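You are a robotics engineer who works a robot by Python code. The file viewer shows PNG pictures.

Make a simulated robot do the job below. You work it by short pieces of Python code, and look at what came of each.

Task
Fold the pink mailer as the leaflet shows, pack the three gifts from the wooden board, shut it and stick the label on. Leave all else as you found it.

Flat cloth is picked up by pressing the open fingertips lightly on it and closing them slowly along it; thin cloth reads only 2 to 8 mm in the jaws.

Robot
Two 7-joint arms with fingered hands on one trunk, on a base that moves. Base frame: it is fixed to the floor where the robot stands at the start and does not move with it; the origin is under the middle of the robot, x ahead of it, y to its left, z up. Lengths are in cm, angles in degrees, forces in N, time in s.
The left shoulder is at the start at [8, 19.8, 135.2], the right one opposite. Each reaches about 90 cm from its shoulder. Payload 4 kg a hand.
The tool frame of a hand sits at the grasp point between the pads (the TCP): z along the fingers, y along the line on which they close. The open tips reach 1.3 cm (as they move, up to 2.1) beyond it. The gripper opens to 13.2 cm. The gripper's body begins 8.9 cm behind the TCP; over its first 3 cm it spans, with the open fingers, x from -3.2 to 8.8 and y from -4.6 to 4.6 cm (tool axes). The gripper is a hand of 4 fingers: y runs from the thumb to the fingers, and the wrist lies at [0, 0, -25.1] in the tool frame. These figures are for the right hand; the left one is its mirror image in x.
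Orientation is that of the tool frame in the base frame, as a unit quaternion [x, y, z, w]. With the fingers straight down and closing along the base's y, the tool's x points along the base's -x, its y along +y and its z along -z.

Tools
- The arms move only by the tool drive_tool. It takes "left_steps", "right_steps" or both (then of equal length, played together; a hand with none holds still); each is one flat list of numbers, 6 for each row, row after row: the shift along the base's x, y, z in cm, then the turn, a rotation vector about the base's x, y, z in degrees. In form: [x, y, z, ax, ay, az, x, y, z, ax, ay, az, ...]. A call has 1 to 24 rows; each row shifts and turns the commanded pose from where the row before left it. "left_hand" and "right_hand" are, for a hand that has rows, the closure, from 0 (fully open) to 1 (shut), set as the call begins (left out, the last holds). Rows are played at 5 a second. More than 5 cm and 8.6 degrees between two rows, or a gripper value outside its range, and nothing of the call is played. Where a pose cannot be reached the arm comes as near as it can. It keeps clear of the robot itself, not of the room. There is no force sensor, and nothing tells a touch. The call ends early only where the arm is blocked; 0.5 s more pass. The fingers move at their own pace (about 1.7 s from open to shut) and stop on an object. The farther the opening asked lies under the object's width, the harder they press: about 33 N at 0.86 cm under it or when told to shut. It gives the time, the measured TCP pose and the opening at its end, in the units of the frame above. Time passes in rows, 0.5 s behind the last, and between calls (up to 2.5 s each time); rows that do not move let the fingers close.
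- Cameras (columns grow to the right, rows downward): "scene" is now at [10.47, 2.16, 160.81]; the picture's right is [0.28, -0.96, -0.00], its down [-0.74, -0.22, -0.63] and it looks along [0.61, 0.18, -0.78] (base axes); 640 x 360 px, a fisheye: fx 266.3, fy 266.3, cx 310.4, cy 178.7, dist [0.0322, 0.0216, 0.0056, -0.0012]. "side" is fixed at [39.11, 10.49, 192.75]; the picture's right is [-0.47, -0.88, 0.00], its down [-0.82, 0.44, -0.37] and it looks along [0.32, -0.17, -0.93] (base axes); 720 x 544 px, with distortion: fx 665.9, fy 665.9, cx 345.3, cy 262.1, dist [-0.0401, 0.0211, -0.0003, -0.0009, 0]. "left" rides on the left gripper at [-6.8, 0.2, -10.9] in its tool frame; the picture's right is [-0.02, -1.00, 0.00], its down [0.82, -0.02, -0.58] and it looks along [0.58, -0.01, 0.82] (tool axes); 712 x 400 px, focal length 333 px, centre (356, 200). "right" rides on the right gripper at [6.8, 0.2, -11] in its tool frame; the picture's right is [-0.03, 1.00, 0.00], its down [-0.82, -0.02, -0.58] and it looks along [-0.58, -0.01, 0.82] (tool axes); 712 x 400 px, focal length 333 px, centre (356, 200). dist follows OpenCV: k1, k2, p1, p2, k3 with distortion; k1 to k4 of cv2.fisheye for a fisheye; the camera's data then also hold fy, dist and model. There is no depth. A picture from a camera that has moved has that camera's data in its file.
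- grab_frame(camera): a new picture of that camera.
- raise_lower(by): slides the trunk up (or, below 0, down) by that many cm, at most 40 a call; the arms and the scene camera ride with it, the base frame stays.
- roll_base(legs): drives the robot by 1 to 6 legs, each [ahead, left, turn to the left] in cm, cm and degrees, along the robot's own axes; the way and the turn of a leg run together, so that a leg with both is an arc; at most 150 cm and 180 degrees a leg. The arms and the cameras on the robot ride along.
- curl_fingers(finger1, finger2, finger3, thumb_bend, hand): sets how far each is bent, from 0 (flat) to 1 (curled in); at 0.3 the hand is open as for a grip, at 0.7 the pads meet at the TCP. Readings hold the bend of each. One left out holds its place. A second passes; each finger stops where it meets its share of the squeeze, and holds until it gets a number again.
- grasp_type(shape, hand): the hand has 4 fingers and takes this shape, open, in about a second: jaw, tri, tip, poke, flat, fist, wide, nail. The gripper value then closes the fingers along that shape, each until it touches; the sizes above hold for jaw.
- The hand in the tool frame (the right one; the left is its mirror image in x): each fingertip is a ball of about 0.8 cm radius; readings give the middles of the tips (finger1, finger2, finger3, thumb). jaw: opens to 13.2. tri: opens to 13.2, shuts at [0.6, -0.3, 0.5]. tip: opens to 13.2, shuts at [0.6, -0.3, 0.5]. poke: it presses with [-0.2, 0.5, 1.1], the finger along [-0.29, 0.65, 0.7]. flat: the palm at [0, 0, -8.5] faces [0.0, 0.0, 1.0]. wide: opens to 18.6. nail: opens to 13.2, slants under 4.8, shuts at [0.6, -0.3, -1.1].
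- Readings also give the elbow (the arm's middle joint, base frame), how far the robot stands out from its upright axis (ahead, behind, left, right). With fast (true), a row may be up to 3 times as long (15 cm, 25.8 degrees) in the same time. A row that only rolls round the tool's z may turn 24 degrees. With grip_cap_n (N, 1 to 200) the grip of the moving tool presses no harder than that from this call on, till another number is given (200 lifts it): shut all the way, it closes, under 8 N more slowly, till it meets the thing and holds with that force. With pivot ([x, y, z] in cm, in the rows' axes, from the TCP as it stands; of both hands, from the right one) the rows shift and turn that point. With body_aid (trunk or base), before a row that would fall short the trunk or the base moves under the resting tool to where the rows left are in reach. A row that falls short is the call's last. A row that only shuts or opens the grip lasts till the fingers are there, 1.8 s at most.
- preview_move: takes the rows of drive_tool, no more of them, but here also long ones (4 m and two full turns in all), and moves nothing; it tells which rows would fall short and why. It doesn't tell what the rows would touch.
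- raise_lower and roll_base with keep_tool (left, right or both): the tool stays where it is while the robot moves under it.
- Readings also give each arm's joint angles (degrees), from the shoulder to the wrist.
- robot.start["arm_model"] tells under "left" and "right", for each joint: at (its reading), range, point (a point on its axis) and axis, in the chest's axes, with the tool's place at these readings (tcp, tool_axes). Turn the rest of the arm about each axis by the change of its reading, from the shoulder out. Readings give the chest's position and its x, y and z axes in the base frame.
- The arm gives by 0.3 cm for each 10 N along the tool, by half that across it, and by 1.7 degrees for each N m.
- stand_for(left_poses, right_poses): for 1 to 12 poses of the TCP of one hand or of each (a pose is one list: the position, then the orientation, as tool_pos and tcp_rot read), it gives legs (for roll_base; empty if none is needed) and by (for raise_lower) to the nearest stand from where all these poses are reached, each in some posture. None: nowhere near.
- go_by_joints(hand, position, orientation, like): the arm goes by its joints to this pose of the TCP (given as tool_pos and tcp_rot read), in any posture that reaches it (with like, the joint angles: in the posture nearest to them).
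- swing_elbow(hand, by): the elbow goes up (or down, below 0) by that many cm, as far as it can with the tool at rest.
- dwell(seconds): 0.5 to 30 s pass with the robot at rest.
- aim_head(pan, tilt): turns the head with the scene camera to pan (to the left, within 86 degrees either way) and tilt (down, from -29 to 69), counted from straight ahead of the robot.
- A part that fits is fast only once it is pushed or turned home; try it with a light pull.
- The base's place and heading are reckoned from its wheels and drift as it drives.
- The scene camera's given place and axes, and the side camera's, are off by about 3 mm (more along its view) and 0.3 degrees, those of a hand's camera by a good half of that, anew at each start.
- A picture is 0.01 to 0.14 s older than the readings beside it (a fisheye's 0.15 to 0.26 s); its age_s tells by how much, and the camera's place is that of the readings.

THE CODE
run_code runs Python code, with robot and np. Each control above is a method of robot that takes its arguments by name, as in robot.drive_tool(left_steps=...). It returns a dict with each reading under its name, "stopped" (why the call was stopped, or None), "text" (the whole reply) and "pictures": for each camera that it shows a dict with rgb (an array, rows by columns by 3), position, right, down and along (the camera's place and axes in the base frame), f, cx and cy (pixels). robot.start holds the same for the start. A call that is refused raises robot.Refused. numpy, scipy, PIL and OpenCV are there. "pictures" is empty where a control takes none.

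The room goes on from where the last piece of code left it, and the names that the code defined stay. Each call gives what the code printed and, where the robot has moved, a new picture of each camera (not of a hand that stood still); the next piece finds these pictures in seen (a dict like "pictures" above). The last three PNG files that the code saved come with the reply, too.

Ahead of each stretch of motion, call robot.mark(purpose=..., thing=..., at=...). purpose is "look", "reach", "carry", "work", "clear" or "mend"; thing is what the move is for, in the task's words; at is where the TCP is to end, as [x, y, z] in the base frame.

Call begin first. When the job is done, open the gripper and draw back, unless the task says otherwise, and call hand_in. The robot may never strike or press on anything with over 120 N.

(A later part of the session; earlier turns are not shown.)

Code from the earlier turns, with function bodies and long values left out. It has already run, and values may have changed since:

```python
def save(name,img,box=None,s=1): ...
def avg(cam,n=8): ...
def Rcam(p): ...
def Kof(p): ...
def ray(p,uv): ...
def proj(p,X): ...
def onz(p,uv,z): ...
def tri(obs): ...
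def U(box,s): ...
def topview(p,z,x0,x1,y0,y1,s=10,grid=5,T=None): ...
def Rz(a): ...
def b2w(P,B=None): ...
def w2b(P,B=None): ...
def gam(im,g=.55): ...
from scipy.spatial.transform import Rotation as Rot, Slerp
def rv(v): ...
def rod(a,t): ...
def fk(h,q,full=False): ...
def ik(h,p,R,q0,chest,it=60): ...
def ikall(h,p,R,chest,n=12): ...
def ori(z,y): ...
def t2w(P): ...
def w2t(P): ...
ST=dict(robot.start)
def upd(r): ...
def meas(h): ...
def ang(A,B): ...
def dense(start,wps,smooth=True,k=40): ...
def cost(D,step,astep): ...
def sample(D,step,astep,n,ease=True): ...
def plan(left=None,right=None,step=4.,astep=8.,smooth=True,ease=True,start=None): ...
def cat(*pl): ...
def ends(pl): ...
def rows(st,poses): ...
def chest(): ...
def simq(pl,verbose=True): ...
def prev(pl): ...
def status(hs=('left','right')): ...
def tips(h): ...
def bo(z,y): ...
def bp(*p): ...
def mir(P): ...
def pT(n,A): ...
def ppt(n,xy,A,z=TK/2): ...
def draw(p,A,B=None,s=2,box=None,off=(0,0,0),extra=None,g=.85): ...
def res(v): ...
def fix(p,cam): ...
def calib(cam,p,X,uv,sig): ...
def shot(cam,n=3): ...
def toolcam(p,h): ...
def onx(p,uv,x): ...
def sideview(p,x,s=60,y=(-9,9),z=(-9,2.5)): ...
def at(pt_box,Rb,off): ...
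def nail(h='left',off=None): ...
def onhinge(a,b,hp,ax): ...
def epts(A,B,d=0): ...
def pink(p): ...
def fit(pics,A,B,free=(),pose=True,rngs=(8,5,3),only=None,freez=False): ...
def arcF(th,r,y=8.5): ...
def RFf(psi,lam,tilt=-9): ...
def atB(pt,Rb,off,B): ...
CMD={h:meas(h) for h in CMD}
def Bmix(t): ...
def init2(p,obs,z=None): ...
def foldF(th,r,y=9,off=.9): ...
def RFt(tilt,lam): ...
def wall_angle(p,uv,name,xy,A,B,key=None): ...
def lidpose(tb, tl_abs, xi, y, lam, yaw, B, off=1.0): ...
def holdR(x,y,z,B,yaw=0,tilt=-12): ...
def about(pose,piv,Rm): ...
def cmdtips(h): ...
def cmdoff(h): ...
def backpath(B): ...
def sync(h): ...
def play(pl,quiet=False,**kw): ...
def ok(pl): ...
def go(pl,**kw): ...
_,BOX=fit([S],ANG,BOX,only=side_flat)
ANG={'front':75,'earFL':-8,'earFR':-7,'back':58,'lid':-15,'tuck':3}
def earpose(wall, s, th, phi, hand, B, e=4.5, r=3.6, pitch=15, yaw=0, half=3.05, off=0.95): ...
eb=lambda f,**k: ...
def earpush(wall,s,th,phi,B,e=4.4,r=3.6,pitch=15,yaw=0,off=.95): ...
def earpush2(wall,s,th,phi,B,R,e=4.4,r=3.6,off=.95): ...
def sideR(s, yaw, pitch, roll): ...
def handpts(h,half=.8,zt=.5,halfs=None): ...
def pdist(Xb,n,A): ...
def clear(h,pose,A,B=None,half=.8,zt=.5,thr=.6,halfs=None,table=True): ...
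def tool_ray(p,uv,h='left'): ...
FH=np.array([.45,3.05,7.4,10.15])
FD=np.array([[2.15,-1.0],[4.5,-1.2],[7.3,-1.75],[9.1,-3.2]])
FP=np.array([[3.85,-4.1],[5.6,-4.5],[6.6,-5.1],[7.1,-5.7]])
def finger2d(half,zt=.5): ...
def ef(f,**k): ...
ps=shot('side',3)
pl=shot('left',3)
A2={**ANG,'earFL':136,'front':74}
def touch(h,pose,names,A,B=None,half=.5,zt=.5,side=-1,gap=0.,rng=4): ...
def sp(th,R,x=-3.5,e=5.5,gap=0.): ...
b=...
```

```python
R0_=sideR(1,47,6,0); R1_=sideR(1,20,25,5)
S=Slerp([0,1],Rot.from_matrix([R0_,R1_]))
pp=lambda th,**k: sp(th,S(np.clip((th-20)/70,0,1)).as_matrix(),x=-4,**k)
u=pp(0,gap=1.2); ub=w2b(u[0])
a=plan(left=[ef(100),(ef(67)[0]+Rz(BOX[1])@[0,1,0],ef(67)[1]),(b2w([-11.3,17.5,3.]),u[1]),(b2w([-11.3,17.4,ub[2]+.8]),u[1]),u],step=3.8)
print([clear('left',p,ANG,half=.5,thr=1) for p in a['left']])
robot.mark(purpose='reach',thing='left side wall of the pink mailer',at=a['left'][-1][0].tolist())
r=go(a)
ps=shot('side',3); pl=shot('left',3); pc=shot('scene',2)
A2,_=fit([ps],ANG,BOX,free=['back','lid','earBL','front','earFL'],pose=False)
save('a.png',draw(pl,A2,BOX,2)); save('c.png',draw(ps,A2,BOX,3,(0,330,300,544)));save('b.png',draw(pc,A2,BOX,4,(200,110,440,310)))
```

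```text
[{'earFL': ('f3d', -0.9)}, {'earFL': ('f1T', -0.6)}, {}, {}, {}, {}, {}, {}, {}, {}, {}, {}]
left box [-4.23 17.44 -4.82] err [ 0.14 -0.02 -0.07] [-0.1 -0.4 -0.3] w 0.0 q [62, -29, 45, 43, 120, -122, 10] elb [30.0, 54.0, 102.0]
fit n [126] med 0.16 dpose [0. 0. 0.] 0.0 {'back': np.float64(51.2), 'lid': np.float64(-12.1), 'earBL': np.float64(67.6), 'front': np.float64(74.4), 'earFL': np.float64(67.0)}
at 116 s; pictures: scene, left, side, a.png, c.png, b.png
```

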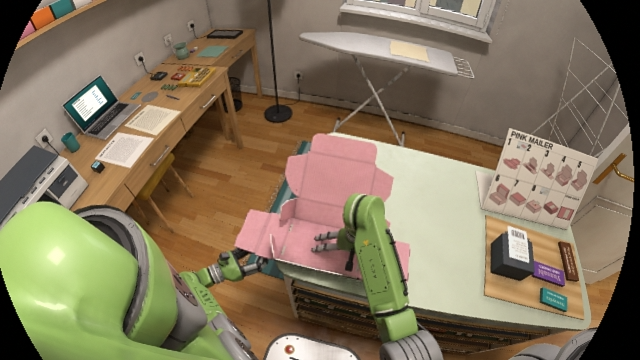

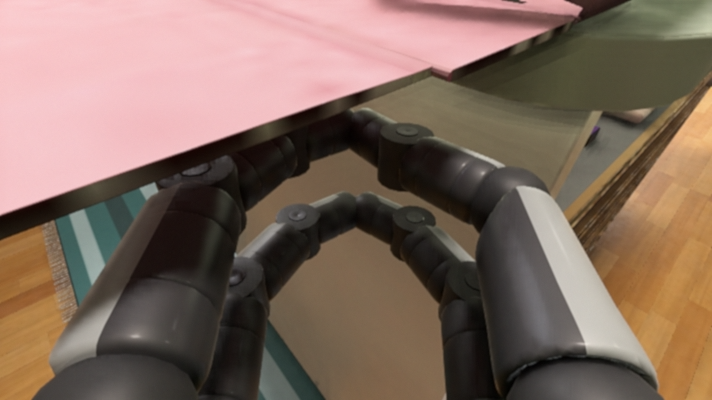

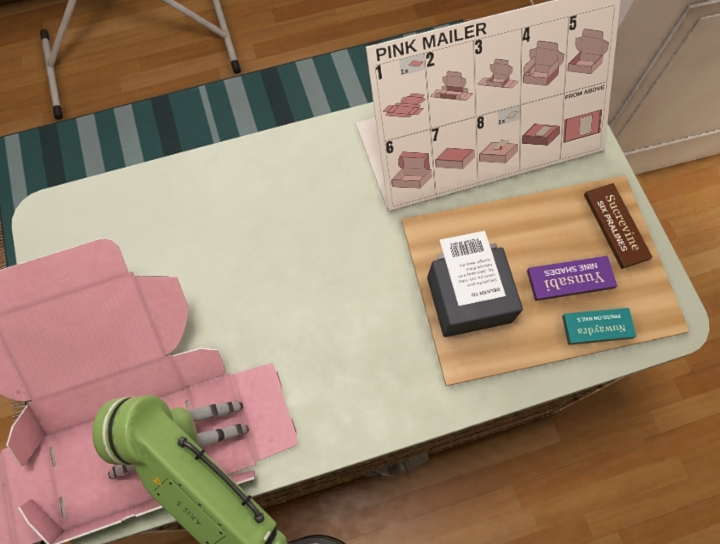

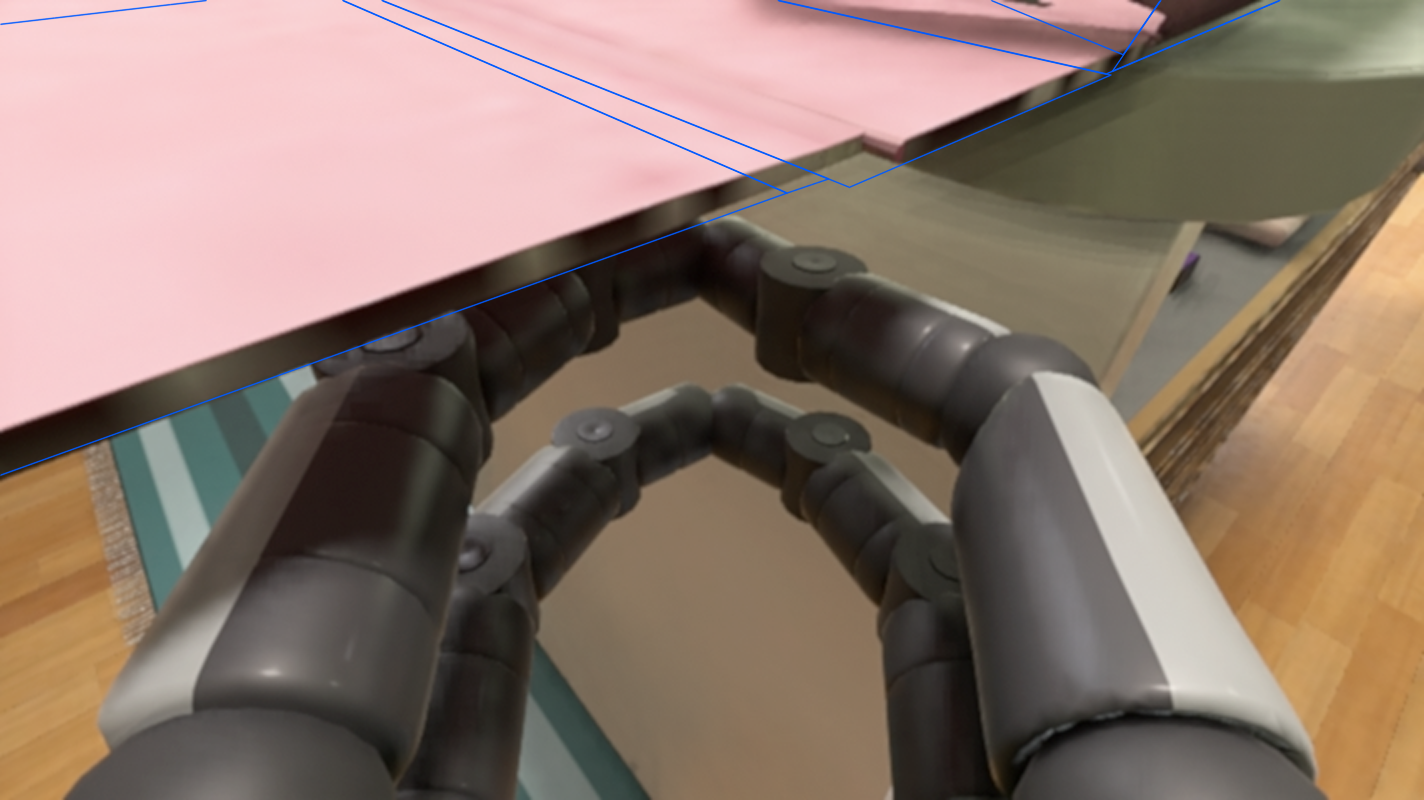

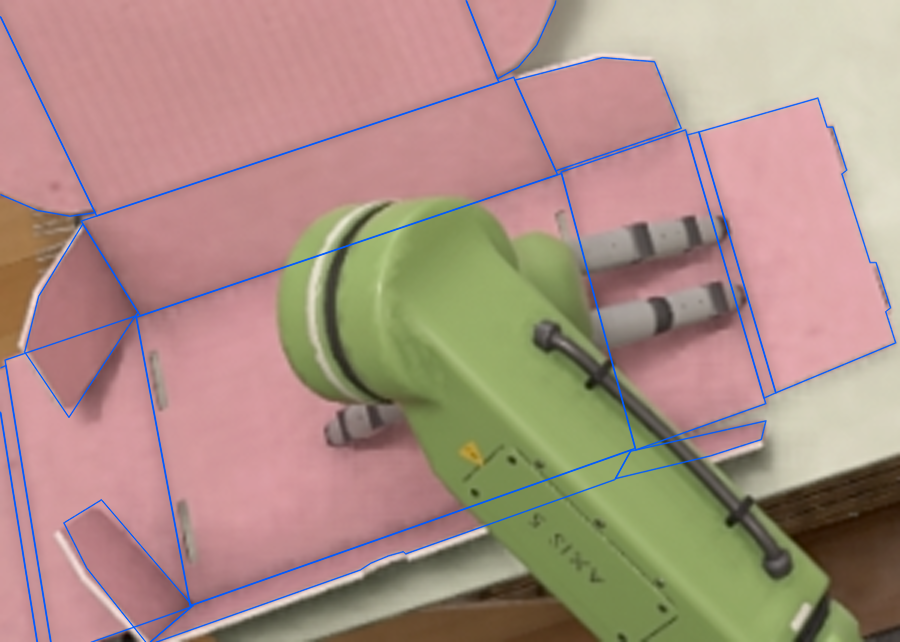

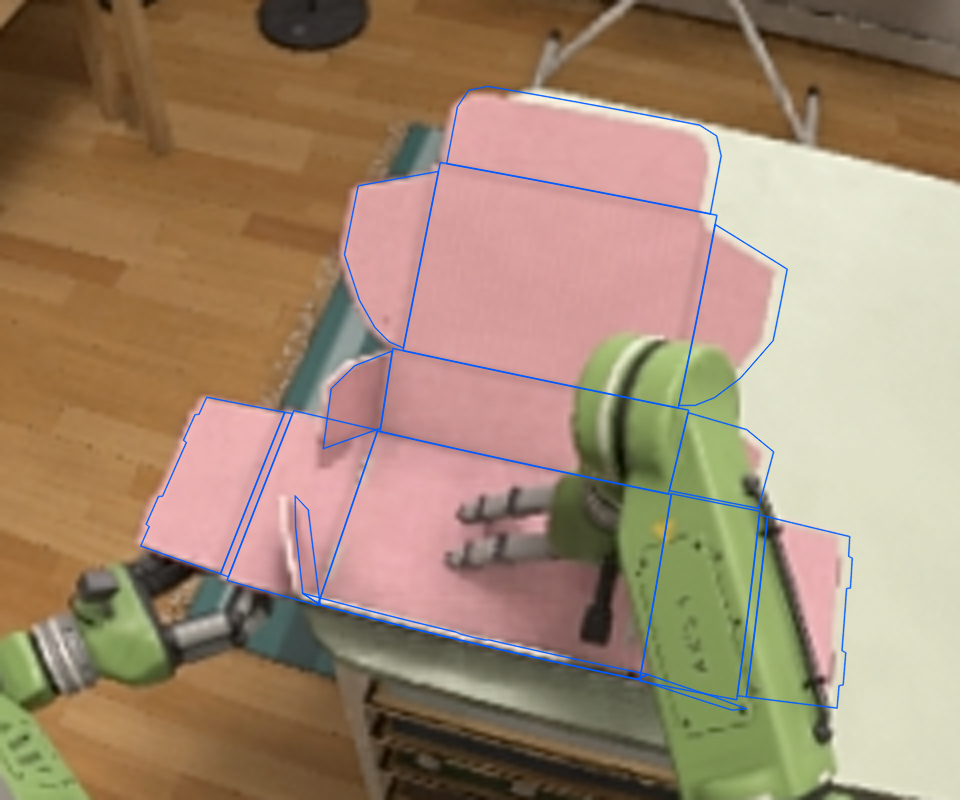

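```python
ANG.update(back=51,lid=-12,earBL=67,front=74,earFL=66)
b=plan(left=[pp(t) for t in (0,15,30,45,60,75,89)],step=1.8)
print(np.array([w2b(p) for p,R in b['left']]).round(1).tolist())
robot.mark(purpose='work',thing='left side wall of the pink mailer',at=b['left'][-1][0].tolist())
r=go(b)
ps=shot('side',3); pl=shot('left',3); pc=shot('scene',2)
A2={**ANG,'sideL':89,'earBL':90,'earFL':90}
save('a.png',draw(pl,A2,BOX,2)); save('c.png',draw(ps,A2,BOX,3,(0,330,300,544)));save('b.png',draw(pc,A2,BOX,4,(200,110,440,310)))
```

```text
[[-4.4, 17.5, -3.9], [-4.4, 17.9, -2.1], [-4.3, 18.2, -0.4], [-4.3, 18.1, 1.4], [-4.3, 17.4, 3.0], [-4.2, 16.3, 4.4], [-4.2, 14.8, 5.4], [-4.2, 14.0, 5.8]]
left box [-4.31 14.2   5.67] err [-0.15  0.2  -0.11] [ 0.1 -0.1 -0. ] w 0.0 q [46, -41, 72, 57, 120, -144, 39] elb [31.0, 55.0, 107.0]
at 118 s; pictures: scene, left, side, a.png, c.png, b.png
```

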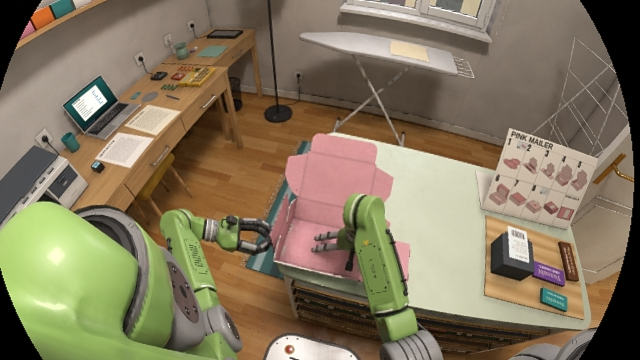

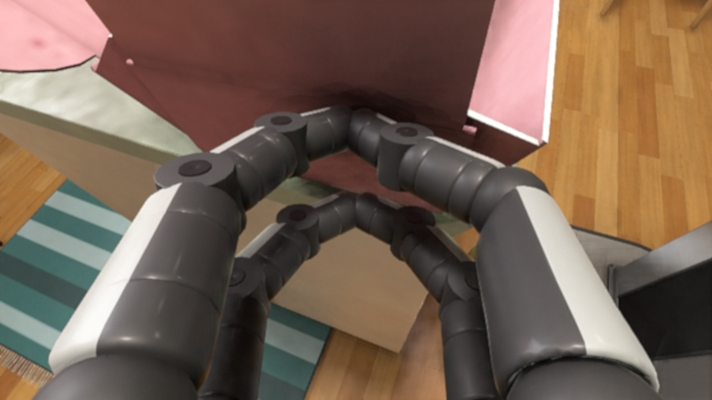

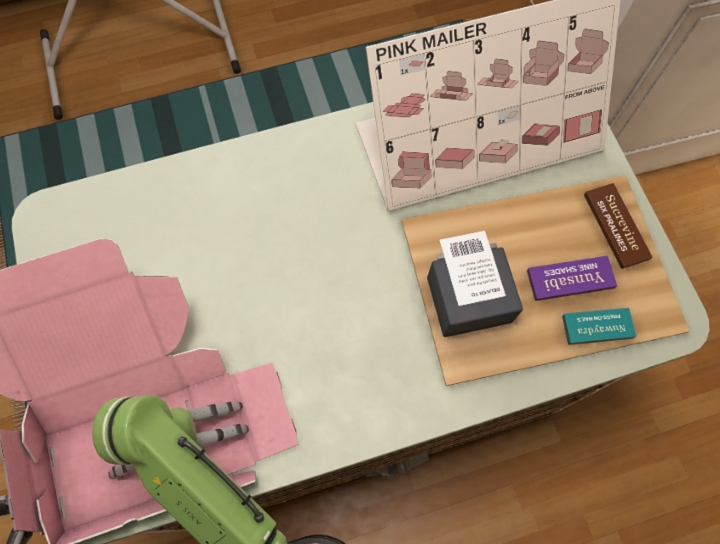

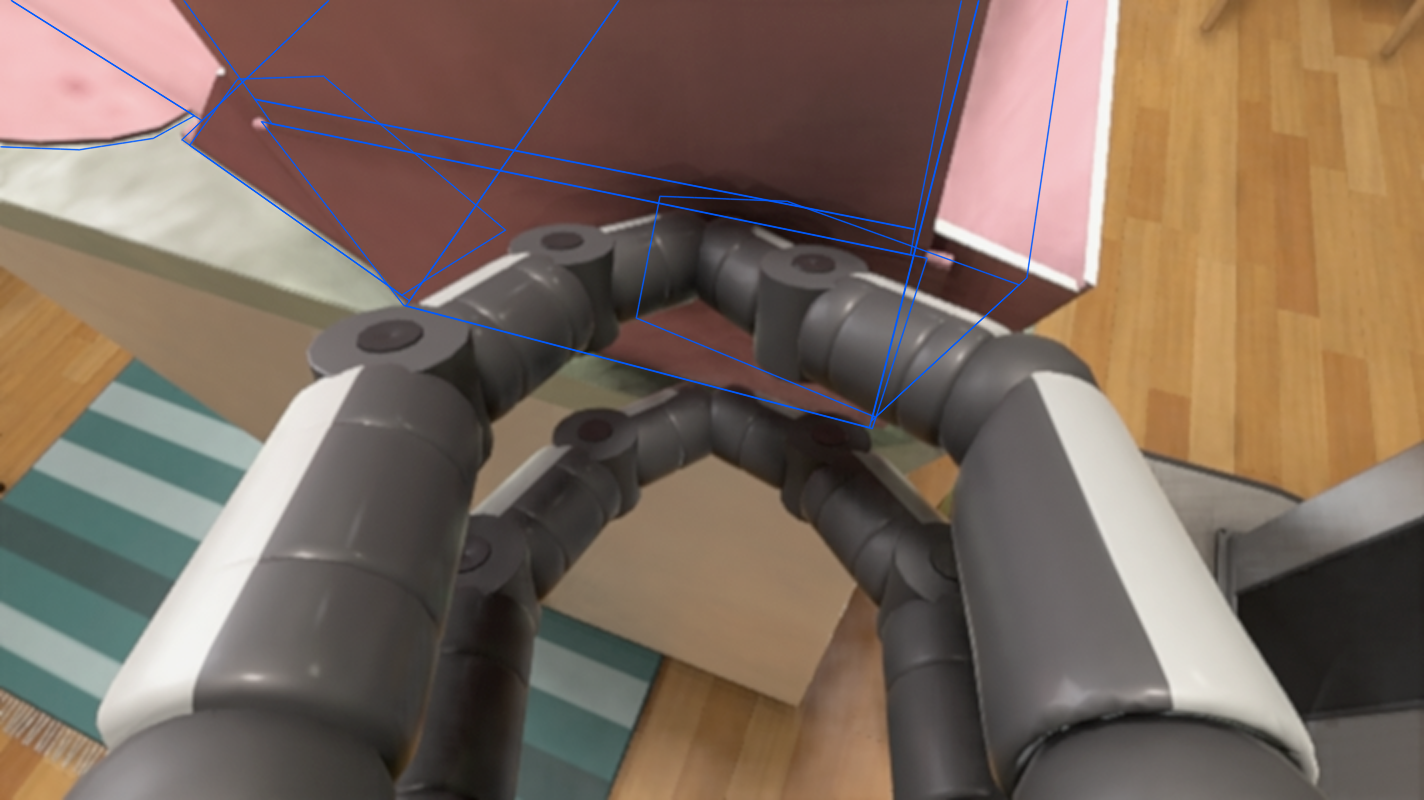

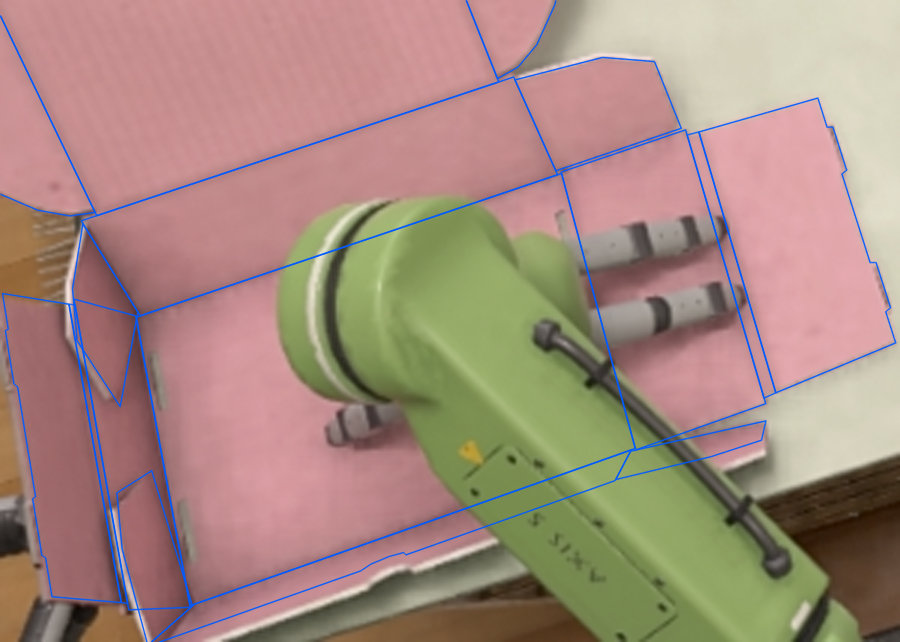

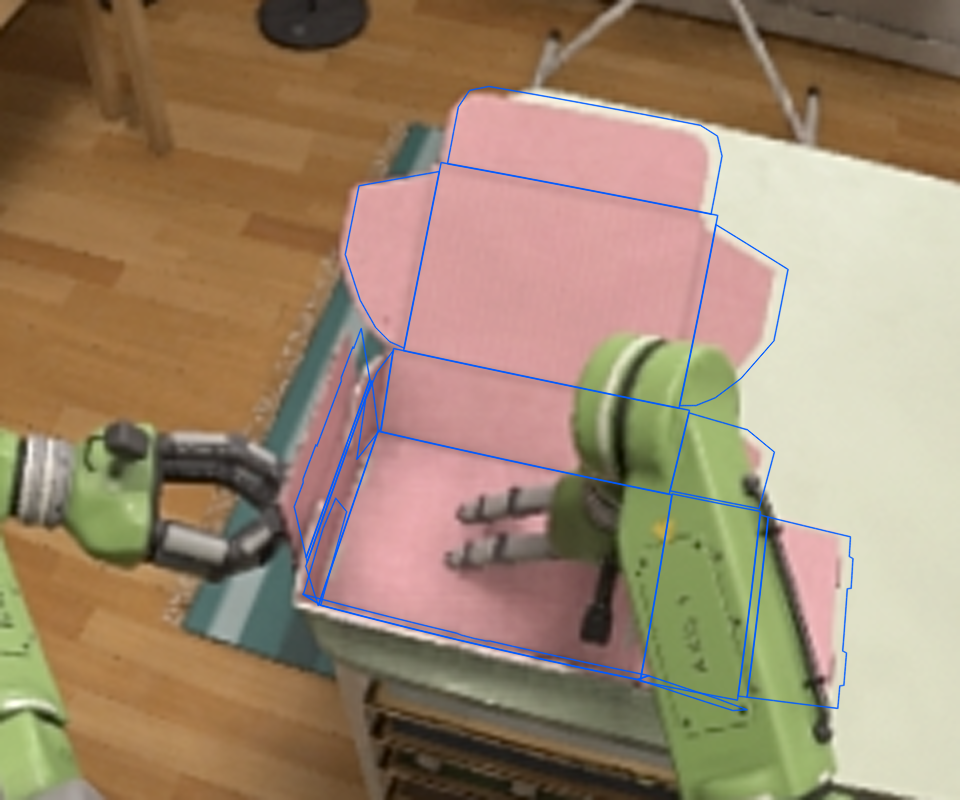

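```python
print(wall_angle(ps,(255,595/3+330-0),'front',[-14.42,-11],{**ANG},BOX) if False else '')
A2,_=fit([ps],{**ANG,'sideL':88,'earBL':88,'earFL':88,'front':66},BOX,free=['back','lid','front','earFR','earBR','sideL'],pose=False)
ANG.update(front=67,sideL=44,earBL=80,earFL=85,earFR=-5)
def holdL(x,y,z,B,tilt=0,lean=0,yaw=0): return atB([x,y,z],rv([0,0,yaw])@rv([lean,0,0])@rv([0,tilt,0])@ori([0,0,-1],[0,-1,0]),[0,0,.5],B)
def wallpt(th,e,off,x=-3): 
    t=np.radians(th); return np.array([x,11.62+e*np.cos(t)+off*np.sin(t),.1+e*np.sin(t)-off*np.cos(t)])
Rc=Rz(-BOX[1])@CMD['left'][1]; Rh=Rz(-BOX[1])@holdL(0,4,1,BOX,lean=-8)[1]
S=Slerp([0,1],Rot.from_matrix([Rc,Rh]))
def rel(th,e,t,gap=0.): 
    A={**ANG,'sideL':th}; return touch('left',atB(wallpt(th,e,0,-4),S(t).as_matrix(),[0,0,.5],BOX),['sideL','spineL','innerL'],A,gap=gap,rng=12)
LW=[rel(72,9.5,.05),rel(56,13,.18),at([-3,21.5,14],S(.4).as_matrix(),[0,0,0]),at([-1.5,14,15],S(.7).as_matrix(),[0,0,0]),holdL(0,4.5,10,BOX,lean=-8),holdL(0,4,3,BOX,lean=-4)]
a=plan(left=LW); print(np.array([w2b(p) for p,R in a['left']]).round(1).tolist()); simq(a); print(ok(a))
print([clear('left',p,ANG,half=.5) for p in a['left']])
# right ears
for pit,yaw,r_ in [(20,15,4.2),(25,15,4.2),(25,20,4.4)]:
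    print(pit,yaw,r_,[clear('right',earpose(1,-1,51,f,'right',BOX,yaw=yaw,pitch=pit,r=r_,e=e),{**ANG,'earBR':max(f,0),'earFR':67},half=3.05) for f,e in ((-3,8.5),(-4,6),(-5,4.5),(20,4.5),(60,4.5),(100,4.5),(135,4.5))])
for pit,yaw,r_ in [(20,-10,3.8),(25,-20,4.),(25,-10,4.)]:
    print(pit,yaw,r_,[clear('right',earpose(-1,-1,67,f,'right',BOX,yaw=yaw,pitch=pit,r=r_,e=e),{**ANG,'earFR':max(f,-5)},half=3.05) for f,e in ((-12,8.5),(-14,6),(-15,4.5),(20,4.5),(60,4.5),(100,4.5),(135,4.5))])
```

```text
fit n [145] med 0.23 dpose [-0.  0. -0.] 0.0 {'back': np.float64(51.0), 'lid': np.float64(-11.8), 'front': np.float64(69.1), 'earFR': np.float64(-7.0), 'earBR': np.float64(0.7), 'sideL': np.float64(88.4)}
[[-4.2, 15.2, 7.3], [-4.1, 18.1, 8.9], [-4.2, 20.8, 9.4], [-3.9, 21.5, 10.1], [-3.5, 21.5, 11.7], [-3.2, 21.5, 13.3], [-3.0, 21.5, 14.1], [-2.7, 20.5, 14.4], [-2.3, 18.7, 14.7], [-1.9, 16.5, 14.9], [-1.6, 14.4, 15.0], [-1.2, 12.2, 14.8], [-0.8, 9.5, 14.1], [-0.4, 7.0, 12.9], [-0.1, 5.1, 11.5], [0.0, 4.4, 9.3], [0.0, 4.1, 5.4], [0.0, 4.0, 3.5]]
left n 18 ikerr 4.22 end [ -11.  -22.   57.   80.   68. -152.  -12.] min [ -11.  -40.   57.   23.   68. -163.  -12.] max [  49.  -22.   94.   80.  131. -149.   48.]
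PREVIEW: left hand would fall short: row 4, 5, 6, 7, 8 (row 4: joint 3, 6 at its end (1 is at the shoulder); short by 1.0 cm and 7.0 degrees; another posture of the arm reaches the last pose; with body_aid the robot looks for a place from which the rows are in reach)
left fingertips at the last pose, as now bent (base frame): [[61.1, 39.7, 88.9], [64.7, 39.4, 88.8], [64.8, 40.2, 88.8], [61.2, 40.6, 88.9]]
False
[{'sideL': ('f2d', -0.1), 'spineL': ('f2d', -0.3), 'innerL': ('f2m', -0.9)}, {'innerL': ('f3d', -0.9)}, {'innerL': ('f2T', 0.4)}, {'innerL': ('f2d', 0.2)}, {'innerL': ('f2T', -0.8)}, {'innerL': ('f3T', 0.4)}, {}, {}, {}, {}, {}, {}, {}, {}, {}, {}, {}, {}]
20 15 4.2 [{'TABLE': ('f2m', 0.2)}, {'earBR': ('f2T', 0.4), 'TABLE': ('f2m', 0.2)}, {'earBR': ('f2T', 0.4), 'TABLE': ('f2m', 0.2)}, {'earBR': ('f1T', -0.2)}, {'earBR': ('f1T', -0.5)}, {'earBR': ('f1T', -0.6)}, {'earBR': ('f1T', -0.4)}]
25 15 4.2 [{'TABLE': ('f2m', 0.4)}, {'earBR': ('f1T', 0.4), 'TABLE': ('f2m', 0.4)}, {'earBR': ('f1T', 0.4), 'TABLE': ('f2m', 0.4)}, {'earBR': ('f1T', -0.2)}, {'earBR': ('f1T', -0.6)}, {'earBR': ('f1T', -0.7)}, {'earBR': ('f1T', -0.5)}]
25 20 4.4 [{'TABLE': ('f2T', 0.6)}, {'earBR': ('f2T', 0.4), 'TABLE': ('f2T', 0.6)}, {'earBR': ('f2T', 0.4)}, {'earBR': ('f1T', -0.2)}, {'earBR': ('f1T', -0.7)}, {'earBR': ('f1T', -0.8)}, {'earBR': ('f1T', -0.5)}]
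20 -10 3.8 [{'TABLE': ('f3d', -0.0)}, {'TABLE': ('f3m', 0.0)}, {'TABLE': ('f3m', 0.1)}, {'earFR': ('thT', -0.2)}, {'earFR': ('thT', -0.5)}, {'earFR': ('thT', -0.6)}, {'front': ('thm', -0.0), 'earFR': ('thm', -0.7)}]
25 -20 4.0 [{'TABLE': ('f3d', 0.2)}, {'TABLE': ('f3d', 0.3)}, {'TABLE': ('f3m', 0.4)}, {'earFR': ('thT', -0.2)}, {'earFR': ('thT', -0.7)}, {'earFR': ('thT', -0.8)}, {'front': ('thm', -0.6), 'earFR': ('thd', -1.0)}]
25 -10 4.0 [{'TABLE': ('f3d', 0.3)}, {'TABLE': ('f3m', 0.4)}, {'TABLE': ('f3m', 0.5)}, {'earFR': ('thT', -0.2)}, {'earFR': ('thT', -0.6)}, {'earFR': ('thT', -0.7)}, {'front': ('thm', -0.0), 'earFR': ('thm', -0.9)}]
at 118 s; pictures: scene, side
```

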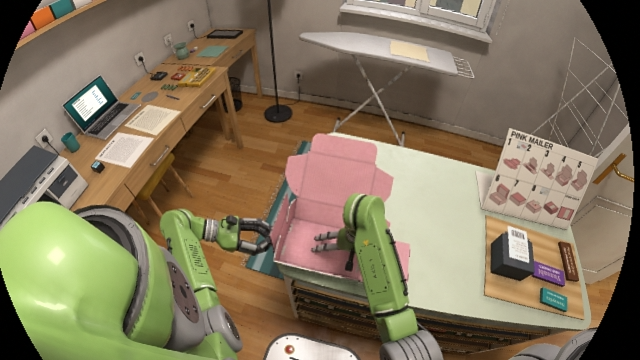

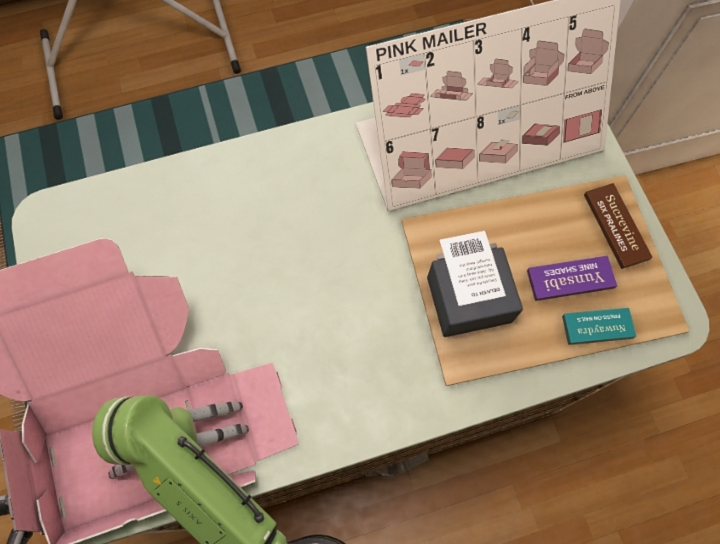

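```python
def rel(th,e,R,gap=0.,x=-4): 
    A={**ANG,'sideL':th}; return touch('left',atB(wallpt(th,e,0,x),R,[0,0,.5],BOX),['sideL','spineL','innerL'],A,gap=gap,rng=12)
ANG.update(front=68,earFR=-7)
LW=[rel(72,9,sideR(1,27,35,15)),rel(58,13.5,sideR(1,30,48,35)),at([-3,20,14.5],sideR(1,28,60,60),[0,0,0]),at([-1.5,13,15],sideR(1,20,72,85),[0,0,0]),holdL(0,4.5,10,BOX,lean=-6),holdL(0,4,2.5,BOX,lean=-2)]
a=plan(left=LW); print(np.array([w2b(p) for p,R in a['left']]).round(1).tolist()); simq(a); print(ok(a))
print([clear('left',p,ANG,half=.5) for p in a['left']])
def fork(wall,th,f,yaw,pit,r_,e=4.5,gap=0,half=3.05,h='right',A=None):
    s=-1 if h=='right' else 1; nm='ear'+('B' if wall>0 else 'F')+('R' if s<0 else 'L')
    p=earpose(wall,s,th,f,h,BOX,yaw=yaw,pitch=pit,r=r_,e=e,half=half)
    if f<15: return p
    return touch(h,p,nm,{**ANG,('back' if wall>0 else 'front'):th,nm:f},half=half,rng=1.5,gap=gap)
Rr0=Rz(-BOX[1])@CMD['right'][1]
for yaw in(-20,-10):
    f0=fork(-1,68,-16,yaw,25,4.2,e=8.6); Rf=Rz(-BOX[1])@f0[1]; S=Slerp([0,1],Rot.from_matrix([Rr0,Rf]))
    RW=[at([-.3,-8,3],Rr0,[0,0,0]),at([-1,-12,10],S(.25).as_matrix(),[0,0,0]),at([-4,-20,11],S(.7).as_matrix(),[0,0,0]),(f0[0]+Rz(BOX[1])@[0,-1,2],f0[1]),f0]
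    c=plan(right=RW); print(np.array([w2b(p) for p,R in c['right']]).round(1).tolist())
    d=plan(right=[fork(-1,68,-16,yaw,25,4.2)]+[fork(-1,68,f,yaw*(1-f/135)+0,25,4.2-.5*f/135) for f in(20,50,80,110,137)],step=1.8,start=ends(c))
    simq(cat(c,d)); print(ok(cat(c,d)))
```

```text
[[-4.2, 14.9, 6.6], [-4.2, 16.7, 7.9], [-4.2, 18.6, 8.9], [-4.3, 20.5, 9.6], [-4.2, 21.5, 10.4], [-3.9, 21.4, 11.6], [-3.5, 21.0, 13.0], [-3.2, 20.5, 14.1], [-2.9, 19.8, 14.6], [-2.6, 18.6, 14.7], [-2.3, 16.9, 14.9], [-1.9, 15.0, 15.0], [-1.5, 13.2, 15.0], [-1.0, 10.5, 14.6], [-0.5, 7.5, 13.3], [-0.1, 5.2, 11.6], [0.0, 4.3, 8.9], [0.0, 4.1, 5.0], [0.0, 4.0, 3.0]]
left n 19 ikerr 0.02 end [ -12.  -20.   54.   81.   66. -153.  -11.] min [ -12.  -46.   54.   60.   66. -163.  -11.] max [  48.  -20.   94.   81.  117. -143.   39.]
PREVIEW: left hand would fall short: row 7, 8, 9, 10, 11, 12, 13, 14 (row 7: the arm would meet the robot's body; short by 1.5 cm and 8.0 degrees; another posture of the arm reaches the last pose; with body_aid the robot looks for a place from which the rows are in reach)
left fingertips at the last pose, as now bent (base frame): [[61.1, 39.6, 88.3], [64.7, 39.4, 88.3], [64.8, 40.2, 88.3], [61.2, 40.5, 88.4]]
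False
[{'sideL': ('f2d', -0.5), 'spineL': ('f2d', -0.7), 'innerL': ('f2m', -0.9)}, {'sideL': ('f3T', 0.4), 'spineL': ('f3T', -0.2), 'innerL': ('f2m', -1.0)}, {'innerL': ('f2m', -0.7)}, {'innerL': ('f2m', -0.2)}, {'innerL': ('f2d', 0.0)}, {'innerL': ('f2T', -0.4)}, {'innerL': ('f3T', 0.5)}, {}, {}, {}, {}, {}, {}, {}, {}, {}, {}, {}, {}]
[[-0.3, -8.0, 0.9], [-0.3, -8.1, 4.0], [-0.5, -9.0, 6.5], [-0.7, -10.4, 8.7], [-1.0, -11.8, 9.9], [-1.2, -13.0, 10.2], [-1.5, -14.5, 10.5], [-1.9, -16.0, 10.7], [-2.3, -17.4, 10.8], [-2.9, -18.7, 10.9], [-3.5, -19.6, 11.0], [-4.4, -20.2, 10.9], [-6.0, -20.7, 10.3], [-7.8, -21.2, 9.1], [-9.3, -21.6, 7.7], [-9.8, -21.6, 6.0], [-9.8, -20.7, 4.4]]
right n 28 ikerr 16.52 end [ 28.  -6. -25. 132. 163. 163.  93.] min [-30. -65. -25.  45. 129. 130.  48.] max [ 55.  -6.  94. 132. 163. 163.  93.]
PREVIEW: right hand would fall short: row 10, 11, 12, 13, 14, 15, 16, 17, 18, 19, 20, 21, 22, 23, 24 (row 10: joint 5, 6 at its end (1 is at the shoulder); short by 0.9 cm and 8.0 degrees; another posture of the arm reaches the last pose; with body_aid the robot looks for a place from which the rows are in reach)
right fingertips at the last pose, as now bent (base frame): [[67.2, 25.1, 98.1], [68.3, 23.4, 95.1], [49.5, 26.1, 87.5], [48.5, 27.8, 90.6]]
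False
[[-0.3, -8.0, 1.0], [-0.3, -8.1, 4.2], [-0.5, -9.2, 6.8], [-0.7, -10.7, 9.0], [-1.0, -12.2, 10.0], [-1.3, -13.5, 10.3], [-1.6, -15.1, 10.6], [-2.1, -16.8, 10.8], [-2.6, -18.3, 10.9], [-3.3, -19.4, 11.0], [-4.1, -20.0, 11.0], [-5.6, -20.4, 10.4], [-7.4, -20.8, 9.2], [-9.0, -21.2, 7.7], [-9.6, -21.2, 5.9], [-9.6, -20.3, 4.2]]
right n 27 ikerr 21.69 end [ 25. -20. -25. 146. 163. 163.  99.] min [-30. -54. -25.  47. 129. 130.  57.] max [ 44. -20.  88. 146. 163. 163.  99.]
PREVIEW: right hand would fall short: row 11, 12, 13, 14, 15, 16, 17, 18, 19, 20, 21, 22, 23, 24 (row 11: joint 5, 6 at its end (1 is at the shoulder); short by 1.0 cm and 6.0 degrees; another posture of the arm reaches the last pose; with body_aid the robot looks for a place from which the rows are in reach)
right fingertips at the last pose, as now bent (base frame): [[67.2, 25.1, 98.1], [68.3, 23.4, 95.1], [49.5, 26.2, 87.4], [48.5, 27.8, 90.6]]
False
at 118 s; pictures: scene, side
```

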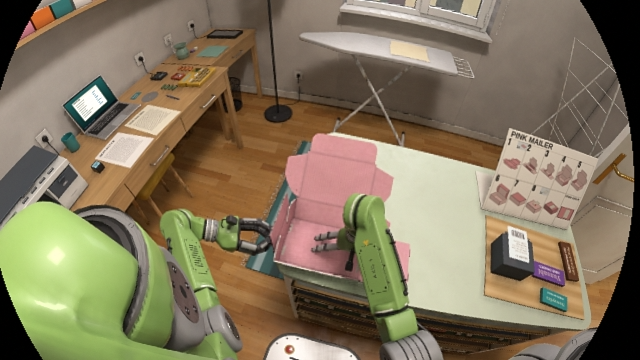

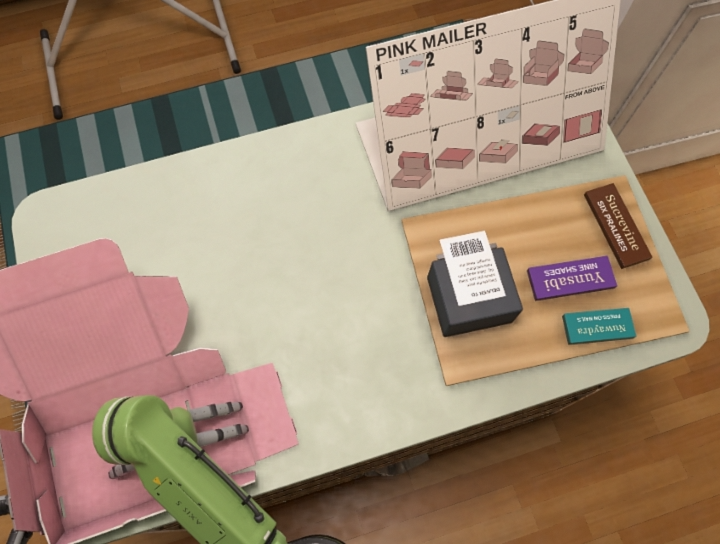

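```python
print(ST['trunk travel left (down, up)'],ST['chest position'],ST['robot x, y, heading'])
def okshift(pl,d):
    d=np.array(d,float); p2={h:[(CMD[h][0]-d,CMD[h][1])]+[(p-d,R) for p,R in v] for h,v in pl.items()}
    n=len(next(iter(p2.values()))); idx=np.unique(np.linspace(0,n-1,min(n,24)).round().astype(int))
    t=robot.preview_move(**{h+'_steps':rows(CMD[h],[ps[i] for i in idx]) for h,ps in p2.items()})['text']
    return t.split('\n')[0][:200]
def p5(y,z,al,yaw=0,x=0): return atB([x,y,z],rv([0,0,yaw])@rv([-al,0,0])@ori([0,0,-1],[0,-1,0]),[0,0,0],BOX)
print((Rz(-BOX[1])@p5(0,0,50,20)[1]).round(2))
a5=plan(left=[holdL(0,4,10,BOX),p5(14,16,20,10),p5(25,11,45,20),p5(22,4,50,20),p5(15,10,50,15),p5(10,7,30,5),p5(11.2,3,0)],start=ends(a))
for d in ([0,0,0],[0,0,5],[0,0,10],Rz(BOX[1])@[-6,0,0],Rz(BOX[1])@[-6,0,5]):
    print(np.round(d,1),okshift(a,d)); print('   ',okshift(cat(a,a5),d))
```

```text
[-72.8, 11.2] [18.92, 36.43, 131.99] [18.71, 36.41, -10.1]
[[ 0.94  0.22  0.26]
 [ 0.34 -0.6  -0.72]
 [ 0.    0.77 -0.64]]
[0 0 0] left hand would fall short: row 8, 9, 10, 11, 12, 13, 14, 15, 16 (row 8: the arm would meet the robot's body; short by 1.5 cm and 7.0 degrees; another posture of the arm reaches the last pose; with bo
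    left hand would fall short: row 5, 6, 7, 8, 9, 10, 11, 12, 15, 16 (row 5: the arm would meet the robot's body; short by 1.4 cm and 8.0 degrees; another posture of the arm reaches the last pose; with b
[0 0 5] every row is in reach
    every row is in reach
[ 0  0 10] every row is in reach
    every row is in reach
[-5.9  0.9  0. ] every row is in reach
    every row is in reach
[-5.9  0.9  5. ] every row is in reach
    every row is in reach
at 118 s; pictures: scene, side
```

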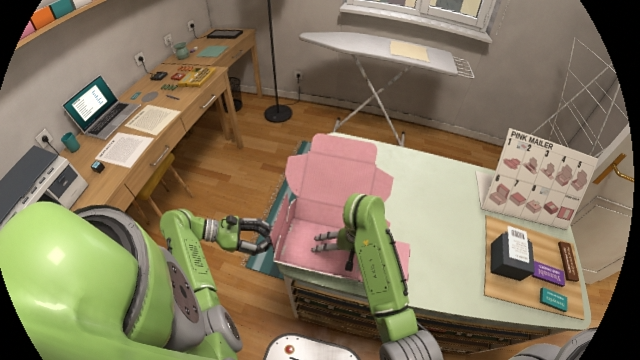

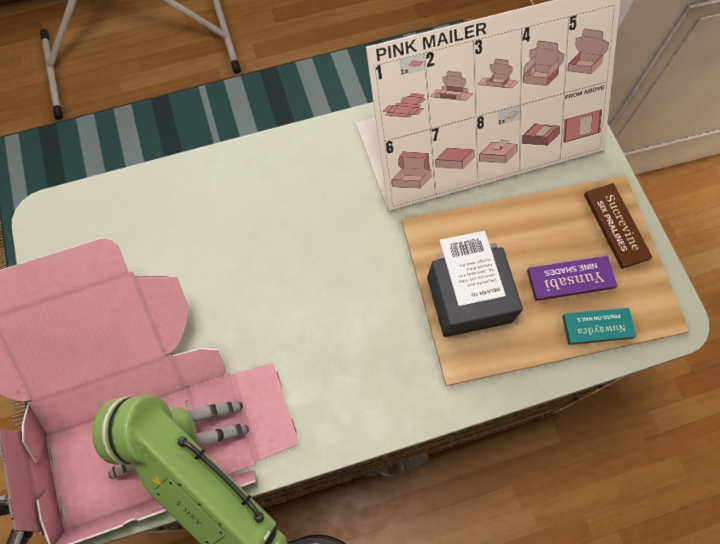

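```python
def fkw(h,q,ch):
    p,R=fk(h,q)[:2]; return ch[0]+Rz(ch[1])@p,Rz(ch[1])@R
def simq2(h,poses,q,ch,show=True):
    Q=[];worst=0
    for p,R in poses:
        q,e=ik(h,p,R,q,ch); worst=max(worst,e); Q.append(q)
    Q=np.array(Q)
    if show: print(h,'err %.2f'%worst,'end',Q[-1].round(0),'min',Q.min(0).round(0),'max',Q.max(0).round(0))
    return Q[-1]
ch=chest(); ch7=(ch[0]+[0,0,7],ch[1])
qR=np.array(ST['right_joint angles'],float)
st={'right':(CMD['right'][0]+[0,0,7],CMD['right'][1])}
for pre,post in [((at([-3,-20,18],Rr0,[0,0,0])),at([-8,-24,16],sideR(-1,30,25,0),[0,0,0])),
                 ((at([2,-24,20],rv([0,-35,0])@Rr0,[0,0,0])),at([-2,-24,17],sideR(-1,50,25,0),[0,0,0])),
                 ((at([5,-26,20],rv([0,0,-30])@rv([0,-40,0])@Rr0,[0,0,0])),at([-2,-24,15],sideR(-1,50,20,0),[0,0,0]))]:
    c=plan(right=[pre],start=st); q1=simq2('right',c['right'],qR,ch7)
    q2,e=ik('right',post[0],post[1],[20,-30,70,60,120,-120,30],ch7,200); print(q2.round(0),e)
    T=np.array([w2b(fkw('right',q1+(q2-q1)*t,ch7)[0]) for t in np.linspace(0,1,9)]); print(T.round(0).tolist())
st2={'right':post}
f0=fork(-1,68,-16,-20,25,4.2,e=8.6)
c=plan(right=[(f0[0]+Rz(BOX[1])@[0,-1,3],f0[1]),f0,fork(-1,68,-16,-20,25,4.2)]+[fork(-1,68,f,-20*(1-f/135)+0,25,4.2-.5*f/135) for f in(20,50,80,110,137)],start=st2)
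q3=simq2('right',c['right'],q2,ch7)
c=plan(right=[fork(1,51,-4,18,25,4.3,e=8.6),fork(1,51,-4,18,25,4.3),fork(1,51,60,18,20,4),fork(1,51,137,15,15,3.6)],start=ends(c)); q4=simq2('right',c['right'],q3,ch7)
c=plan(right=[at([0,-12,4.5],sideR(-1,0,15,0),[0,0,0])],start=ends(c)); q4=simq2('right',c['right'],q4,ch7)
```

```text
right err 0.00 end [-12. -45.  92.  70. 118. 149.  39.] min [-28. -45.  63.  66. 118. 129.  39.] max [-12. -23.  92.  71. 132. 149.  70.]
[  46.  -60.   76.   74.  115. -135.   44.] 0.003651971333529241
[[-3.0, -20.0, 18.0], [4.0, -34.0, 20.0], [9.0, -44.0, 26.0], [13.0, -47.0, 34.0], [14.0, -45.0, 39.0], [13.0, -38.0, 40.0], [10.0, -31.0, 35.0], [2.0, -26.0, 26.0], [-8.0, -24.0, 16.0]]
right err 0.00 end [ -6. -50.  62. 110. 146. 100.  63.] min [-29. -50.  62.  69. 132. 100.  63.] max [ -6. -24.  65. 110. 146. 126.  72.]
[ 36. -61.  64.  91.  94. -98.  40.] 0.000732150146917245
[[2.0, -24.0, 20.0], [6.0, -34.0, 25.0], [8.0, -40.0, 31.0], [8.0, -42.0, 38.0], [8.0, -39.0, 41.0], [8.0, -34.0, 41.0], [7.0, -29.0, 36.0], [4.0, -26.0, 27.0], [-2.0, -24.0, 17.0]]
right err 0.00 end [-20. -40.  61.  98. 115. 106.  97.] min [-29. -40.  61.  68. 115. 106.  74.] max [-20. -23.  64.  98. 132. 126.  97.]
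[ 39. -62.  68.  81.  99. -96.  29.] 0.0018975727880681857
[[5.0, -26.0, 20.0], [9.0, -34.0, 25.0], [11.0, -38.0, 30.0], [12.0, -39.0, 34.0], [12.0, -37.0, 36.0], [12.0, -34.0, 34.0], [9.0, -30.0, 29.0], [5.0, -27.0, 22.0], [-2.0, -24.0, 15.0]]
right err 0.01 end [  11.  -31.   53.   60.  101. -108.    2.] min [  11.  -62.   50.   60.  101. -134.  -13.] max [  50.  -31.   67.   80.  118. -101.   26.]
right err 0.01 end [   7.  -12.   60.   26.  104. -111.   55.] min [   7.  -28.   39.   15.   95. -121.    5.] max [  18.   16.   60.   56.  104. -111.   57.]
right err 0.01 end [  15.  -10.   49.   30.  112. -123.   17.] min [   8.  -12.   49.   27.  105. -123.   17.] max [  15.  -10.   59.   30.  112. -111.   51.]
at 118 s; pictures: none, as the robot has not moved
```

```python
def segd(T):
    a_,b_=T[0],T[-1]; d=b_-a_; t=np.clip((T-a_)@d/(d@d+1e-9),0,1); return np.linalg.norm(T-a_-t[:,None]*d,axis=1).max()
res=[]
rng=np.random.default_rng(0)
fin=(f0[0]+Rz(BOX[1])@[0,-1,4],f0[1])
import time; t0=time.time()
while time.time()-t0<40:
    be,ga=rng.uniform(20,70),rng.uniform(-40,30); P1=[rng.uniform(-2,16),rng.uniform(-34,-22),rng.uniform(12,26)]
    pre=at(P1,rv([0,0,ga])@rv([0,-be,0])@rv([0,0,rng.uniform(-0,1)])@Rr0,[0,0,0])
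    q1=qR.copy()
    for p,R in plan(right=[pre],start=st,step=10,astep=20)['right']: q1,e=ik('right',p,R,q1,ch7)
    if e>.1 or q1[1]<-52 or q1[5]<0 or q1[4]>158: continue
    for k in range(4):
        yw,pt,rl=rng.uniform(40,90),rng.uniform(0,40),rng.uniform(-10,30); P2=[rng.uniform(-6,14),rng.uniform(-34,-22),rng.uniform(12,26)]
        post=at(P2,sideR(-1,yw,pt,rl),[0,0,0]); q2,e=ik('right',post[0],post[1],[q1[0]+20,q1[1],q1[2],q1[3]-20,100,-80,30],ch7,100)
        if e>.1 or q2[1]<-52 or q2[5]>-25: continue
        T=np.array([w2b(fkw('right',q1+(q2-q1)*t,ch7)[0]) for t in np.linspace(0,1,11)]); dv=segd(T)
        L=np.linalg.norm(np.diff(T,axis=0),axis=1).sum()+np.linalg.norm(pre[0]-st['right'][0])+np.linalg.norm(post[0]-fin[0])
        res.append((L,dv,be,ga,P1,yw,pt,rl,P2,q1,q2,pre,post,T))
print(len(res))
for r_ in sorted([r for r in res if r[1]<16.5],key=lambda r:r[0])[:6]:
    print(np.round(r_[:4]).tolist(),np.round(r_[4]).tolist(),np.round(r_[5:8]).tolist(),np.round(r_[8]).tolist(),r_[9].round().tolist(),r_[10].round().tolist(),r_[13][5].round())
```

```text
1505
[50.0, 9.0, 66.0, -6.0] [3.0, -23.0, 15.0] [59.0, 5.0, 5.0] [1.0, -27.0, 12.0] [-21.0, -48.0, 31.0, 112.0, 126.0, 40.0, 127.0] [39.0, -38.0, 31.0, 89.0, 112.0, -85.0, 13.0] [  8. -26.  21.]
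[51.0, 9.0, 63.0, -20.0] [7.0, -23.0, 14.0] [72.0, 10.0, 25.0] [1.0, -26.0, 13.0] [-28.0, -39.0, 37.0, 99.0, 108.0, 63.0, 135.0] [31.0, -50.0, 32.0, 100.0, 98.0, -58.0, -11.0] [  9. -29.  20.]
[54.0, 8.0, 66.0, -6.0] [3.0, -23.0, 15.0] [79.0, 15.0, -5.0] [7.0, -28.0, 12.0] [-21.0, -48.0, 31.0, 112.0, 126.0, 40.0, 127.0] [17.0, -44.0, 37.0, 94.0, 75.0, -36.0, 33.0] [  8. -26.  21.]
[54.0, 8.0, 49.0, -29.0] [4.0, -22.0, 14.0] [82.0, 5.0, 17.0] [5.0, -26.0, 16.0] [-32.0, -39.0, 49.0, 96.0, 108.0, 91.0, 121.0] [13.0, -50.0, 36.0, 97.0, 99.0, -26.0, -15.0] [ 10. -31.  20.]
[57.0, 8.0, 53.0, -16.0] [5.0, -28.0, 14.0] [75.0, 2.0, 7.0] [4.0, -27.0, 12.0] [-11.0, -46.0, 41.0, 107.0, 137.0, 60.0, 105.0] [23.0, -42.0, 29.0, 90.0, 115.0, -48.0, -13.0] [  8. -34.  19.]
[57.0, 10.0, 63.0, -8.0] [5.0, -23.0, 16.0] [46.0, 2.0, 20.0] [-1.0, -23.0, 14.0] [-19.0, -46.0, 36.0, 110.0, 131.0, 47.0, 117.0] [39.0, -37.0, 33.0, 86.0, 120.0, -103.0, 5.0] [  9. -26.  26.]
at 118 s; pictures: none, as the robot has not moved
```

```python
a=plan(left=[rel(72,9,sideR(1,26,30,10)),rel(51,13.3,sideR(1,30,36,18))],step=3)
print(np.array([w2b(p) for p,R in a['left']]).round(1).tolist()); simq(a)
robot.mark(purpose='clear',thing='left side wall of the pink mailer',at=(a['left'][-1][0]+[0,0,7]).tolist())
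r=go(a)
r=upd(robot.raise_lower(by=7)); 
for h in CMD: CMD[h]=meas(h)
print(r['text'][:600]); status()
ps=shot('side',3); pc=shot('scene',2); pl=shot('left',2)
A2,B2=fit([ps],ANG,BOX,free=['back','lid','front','earFR','earBR','sideL'],pose=True)
save('a.png',draw(pl,A2,B2,2)); save('c.png',draw(ps,A2,B2,3,(0,330,300,544)));save('b.png',draw(pc,A2,B2,4,(200,110,440,310)))
```

```text
[[-4.2, 14.8, 6.6], [-4.2, 16.7, 8.0], [-4.2, 19.0, 8.6], [-4.2, 21.3, 9.0], [-4.2, 22.5, 9.0]]
left n 5 ikerr 0.02 end [  54.  -40.   78.   61.  117. -151.   39.] min [  47.  -44.   73.   59.  117. -151.   39.] max [  54.  -40.   78.   62.  119. -144.   41.]
left box [-4.3  22.42  8.95] err [-0.1  -0.04 -0.07] [-0.1 -0.3 -0.1] w 0.0 q [55, -40, 79, 61, 118, -152, 40] elb [32.0, 56.0, 108.0]
clock: 120.7
left_tool_pos: [61.56, 58.7, 101.8]
left_tcp_rot: [0.61, 0.648, -0.195, 0.411]
left_width: 0.0
left_shape: jaw
left_bend: [0.71, 0.72, 0.71, 0.71]
left_fingertips: [[-1.85, 0.56, 0.55], [1.75, 0.3, 0.55], [1.76, -0.49, 0.47], [-1.93, -0.3, 0.39]]
left_joint angles: [54.7, -39.5, 77.7, 62.1, 119.1, -152.6, 40.8]
left_elbow: [32.23, 55.95, 114.71]
right_tool_pos: [60.76, 27.85, 92.09]
right_tcp_rot: [0.075, 0.997, -0.002, 0.034]
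right_width: 18.49
right_shape: wide
right_bend: [0.04, 0.01, 0.02, 0.0]
right_fingertips: [[1.82, 10.09, -1.15], [-1.82, 10.32, -1.28], [-1.78, -10.13, -1.
left box [-4.13 22.41 15.95] err [0. 0. 0.] [0. 0. 0.] w 0.0 q [55, -40, 78, 62, 119, -153, 41] elb [32.0, 56.0, 115.0]
right box [-0.44 -8.23  6.24] err [0. 0. 0.] [0. 0. 0.] w 18.49 q [-30, -22, 62, 64, 133, 127, 73] elb [30.0, 18.0, 113.0]
fit n [96] med 0.22 dpose [-1.1  -1.05  0.  ] 6.68 {'back': np.float64(12.1), 'lid': np.float64(-5.8), 'front': np.float64(54.5), 'earFR': np.float64(-7.0), 'earBR': np.float64(-8.9), 'sideL': np.float64(44.0)}
at 121 s; pictures: scene, right, left, side, a.png, c.png, b.png
```

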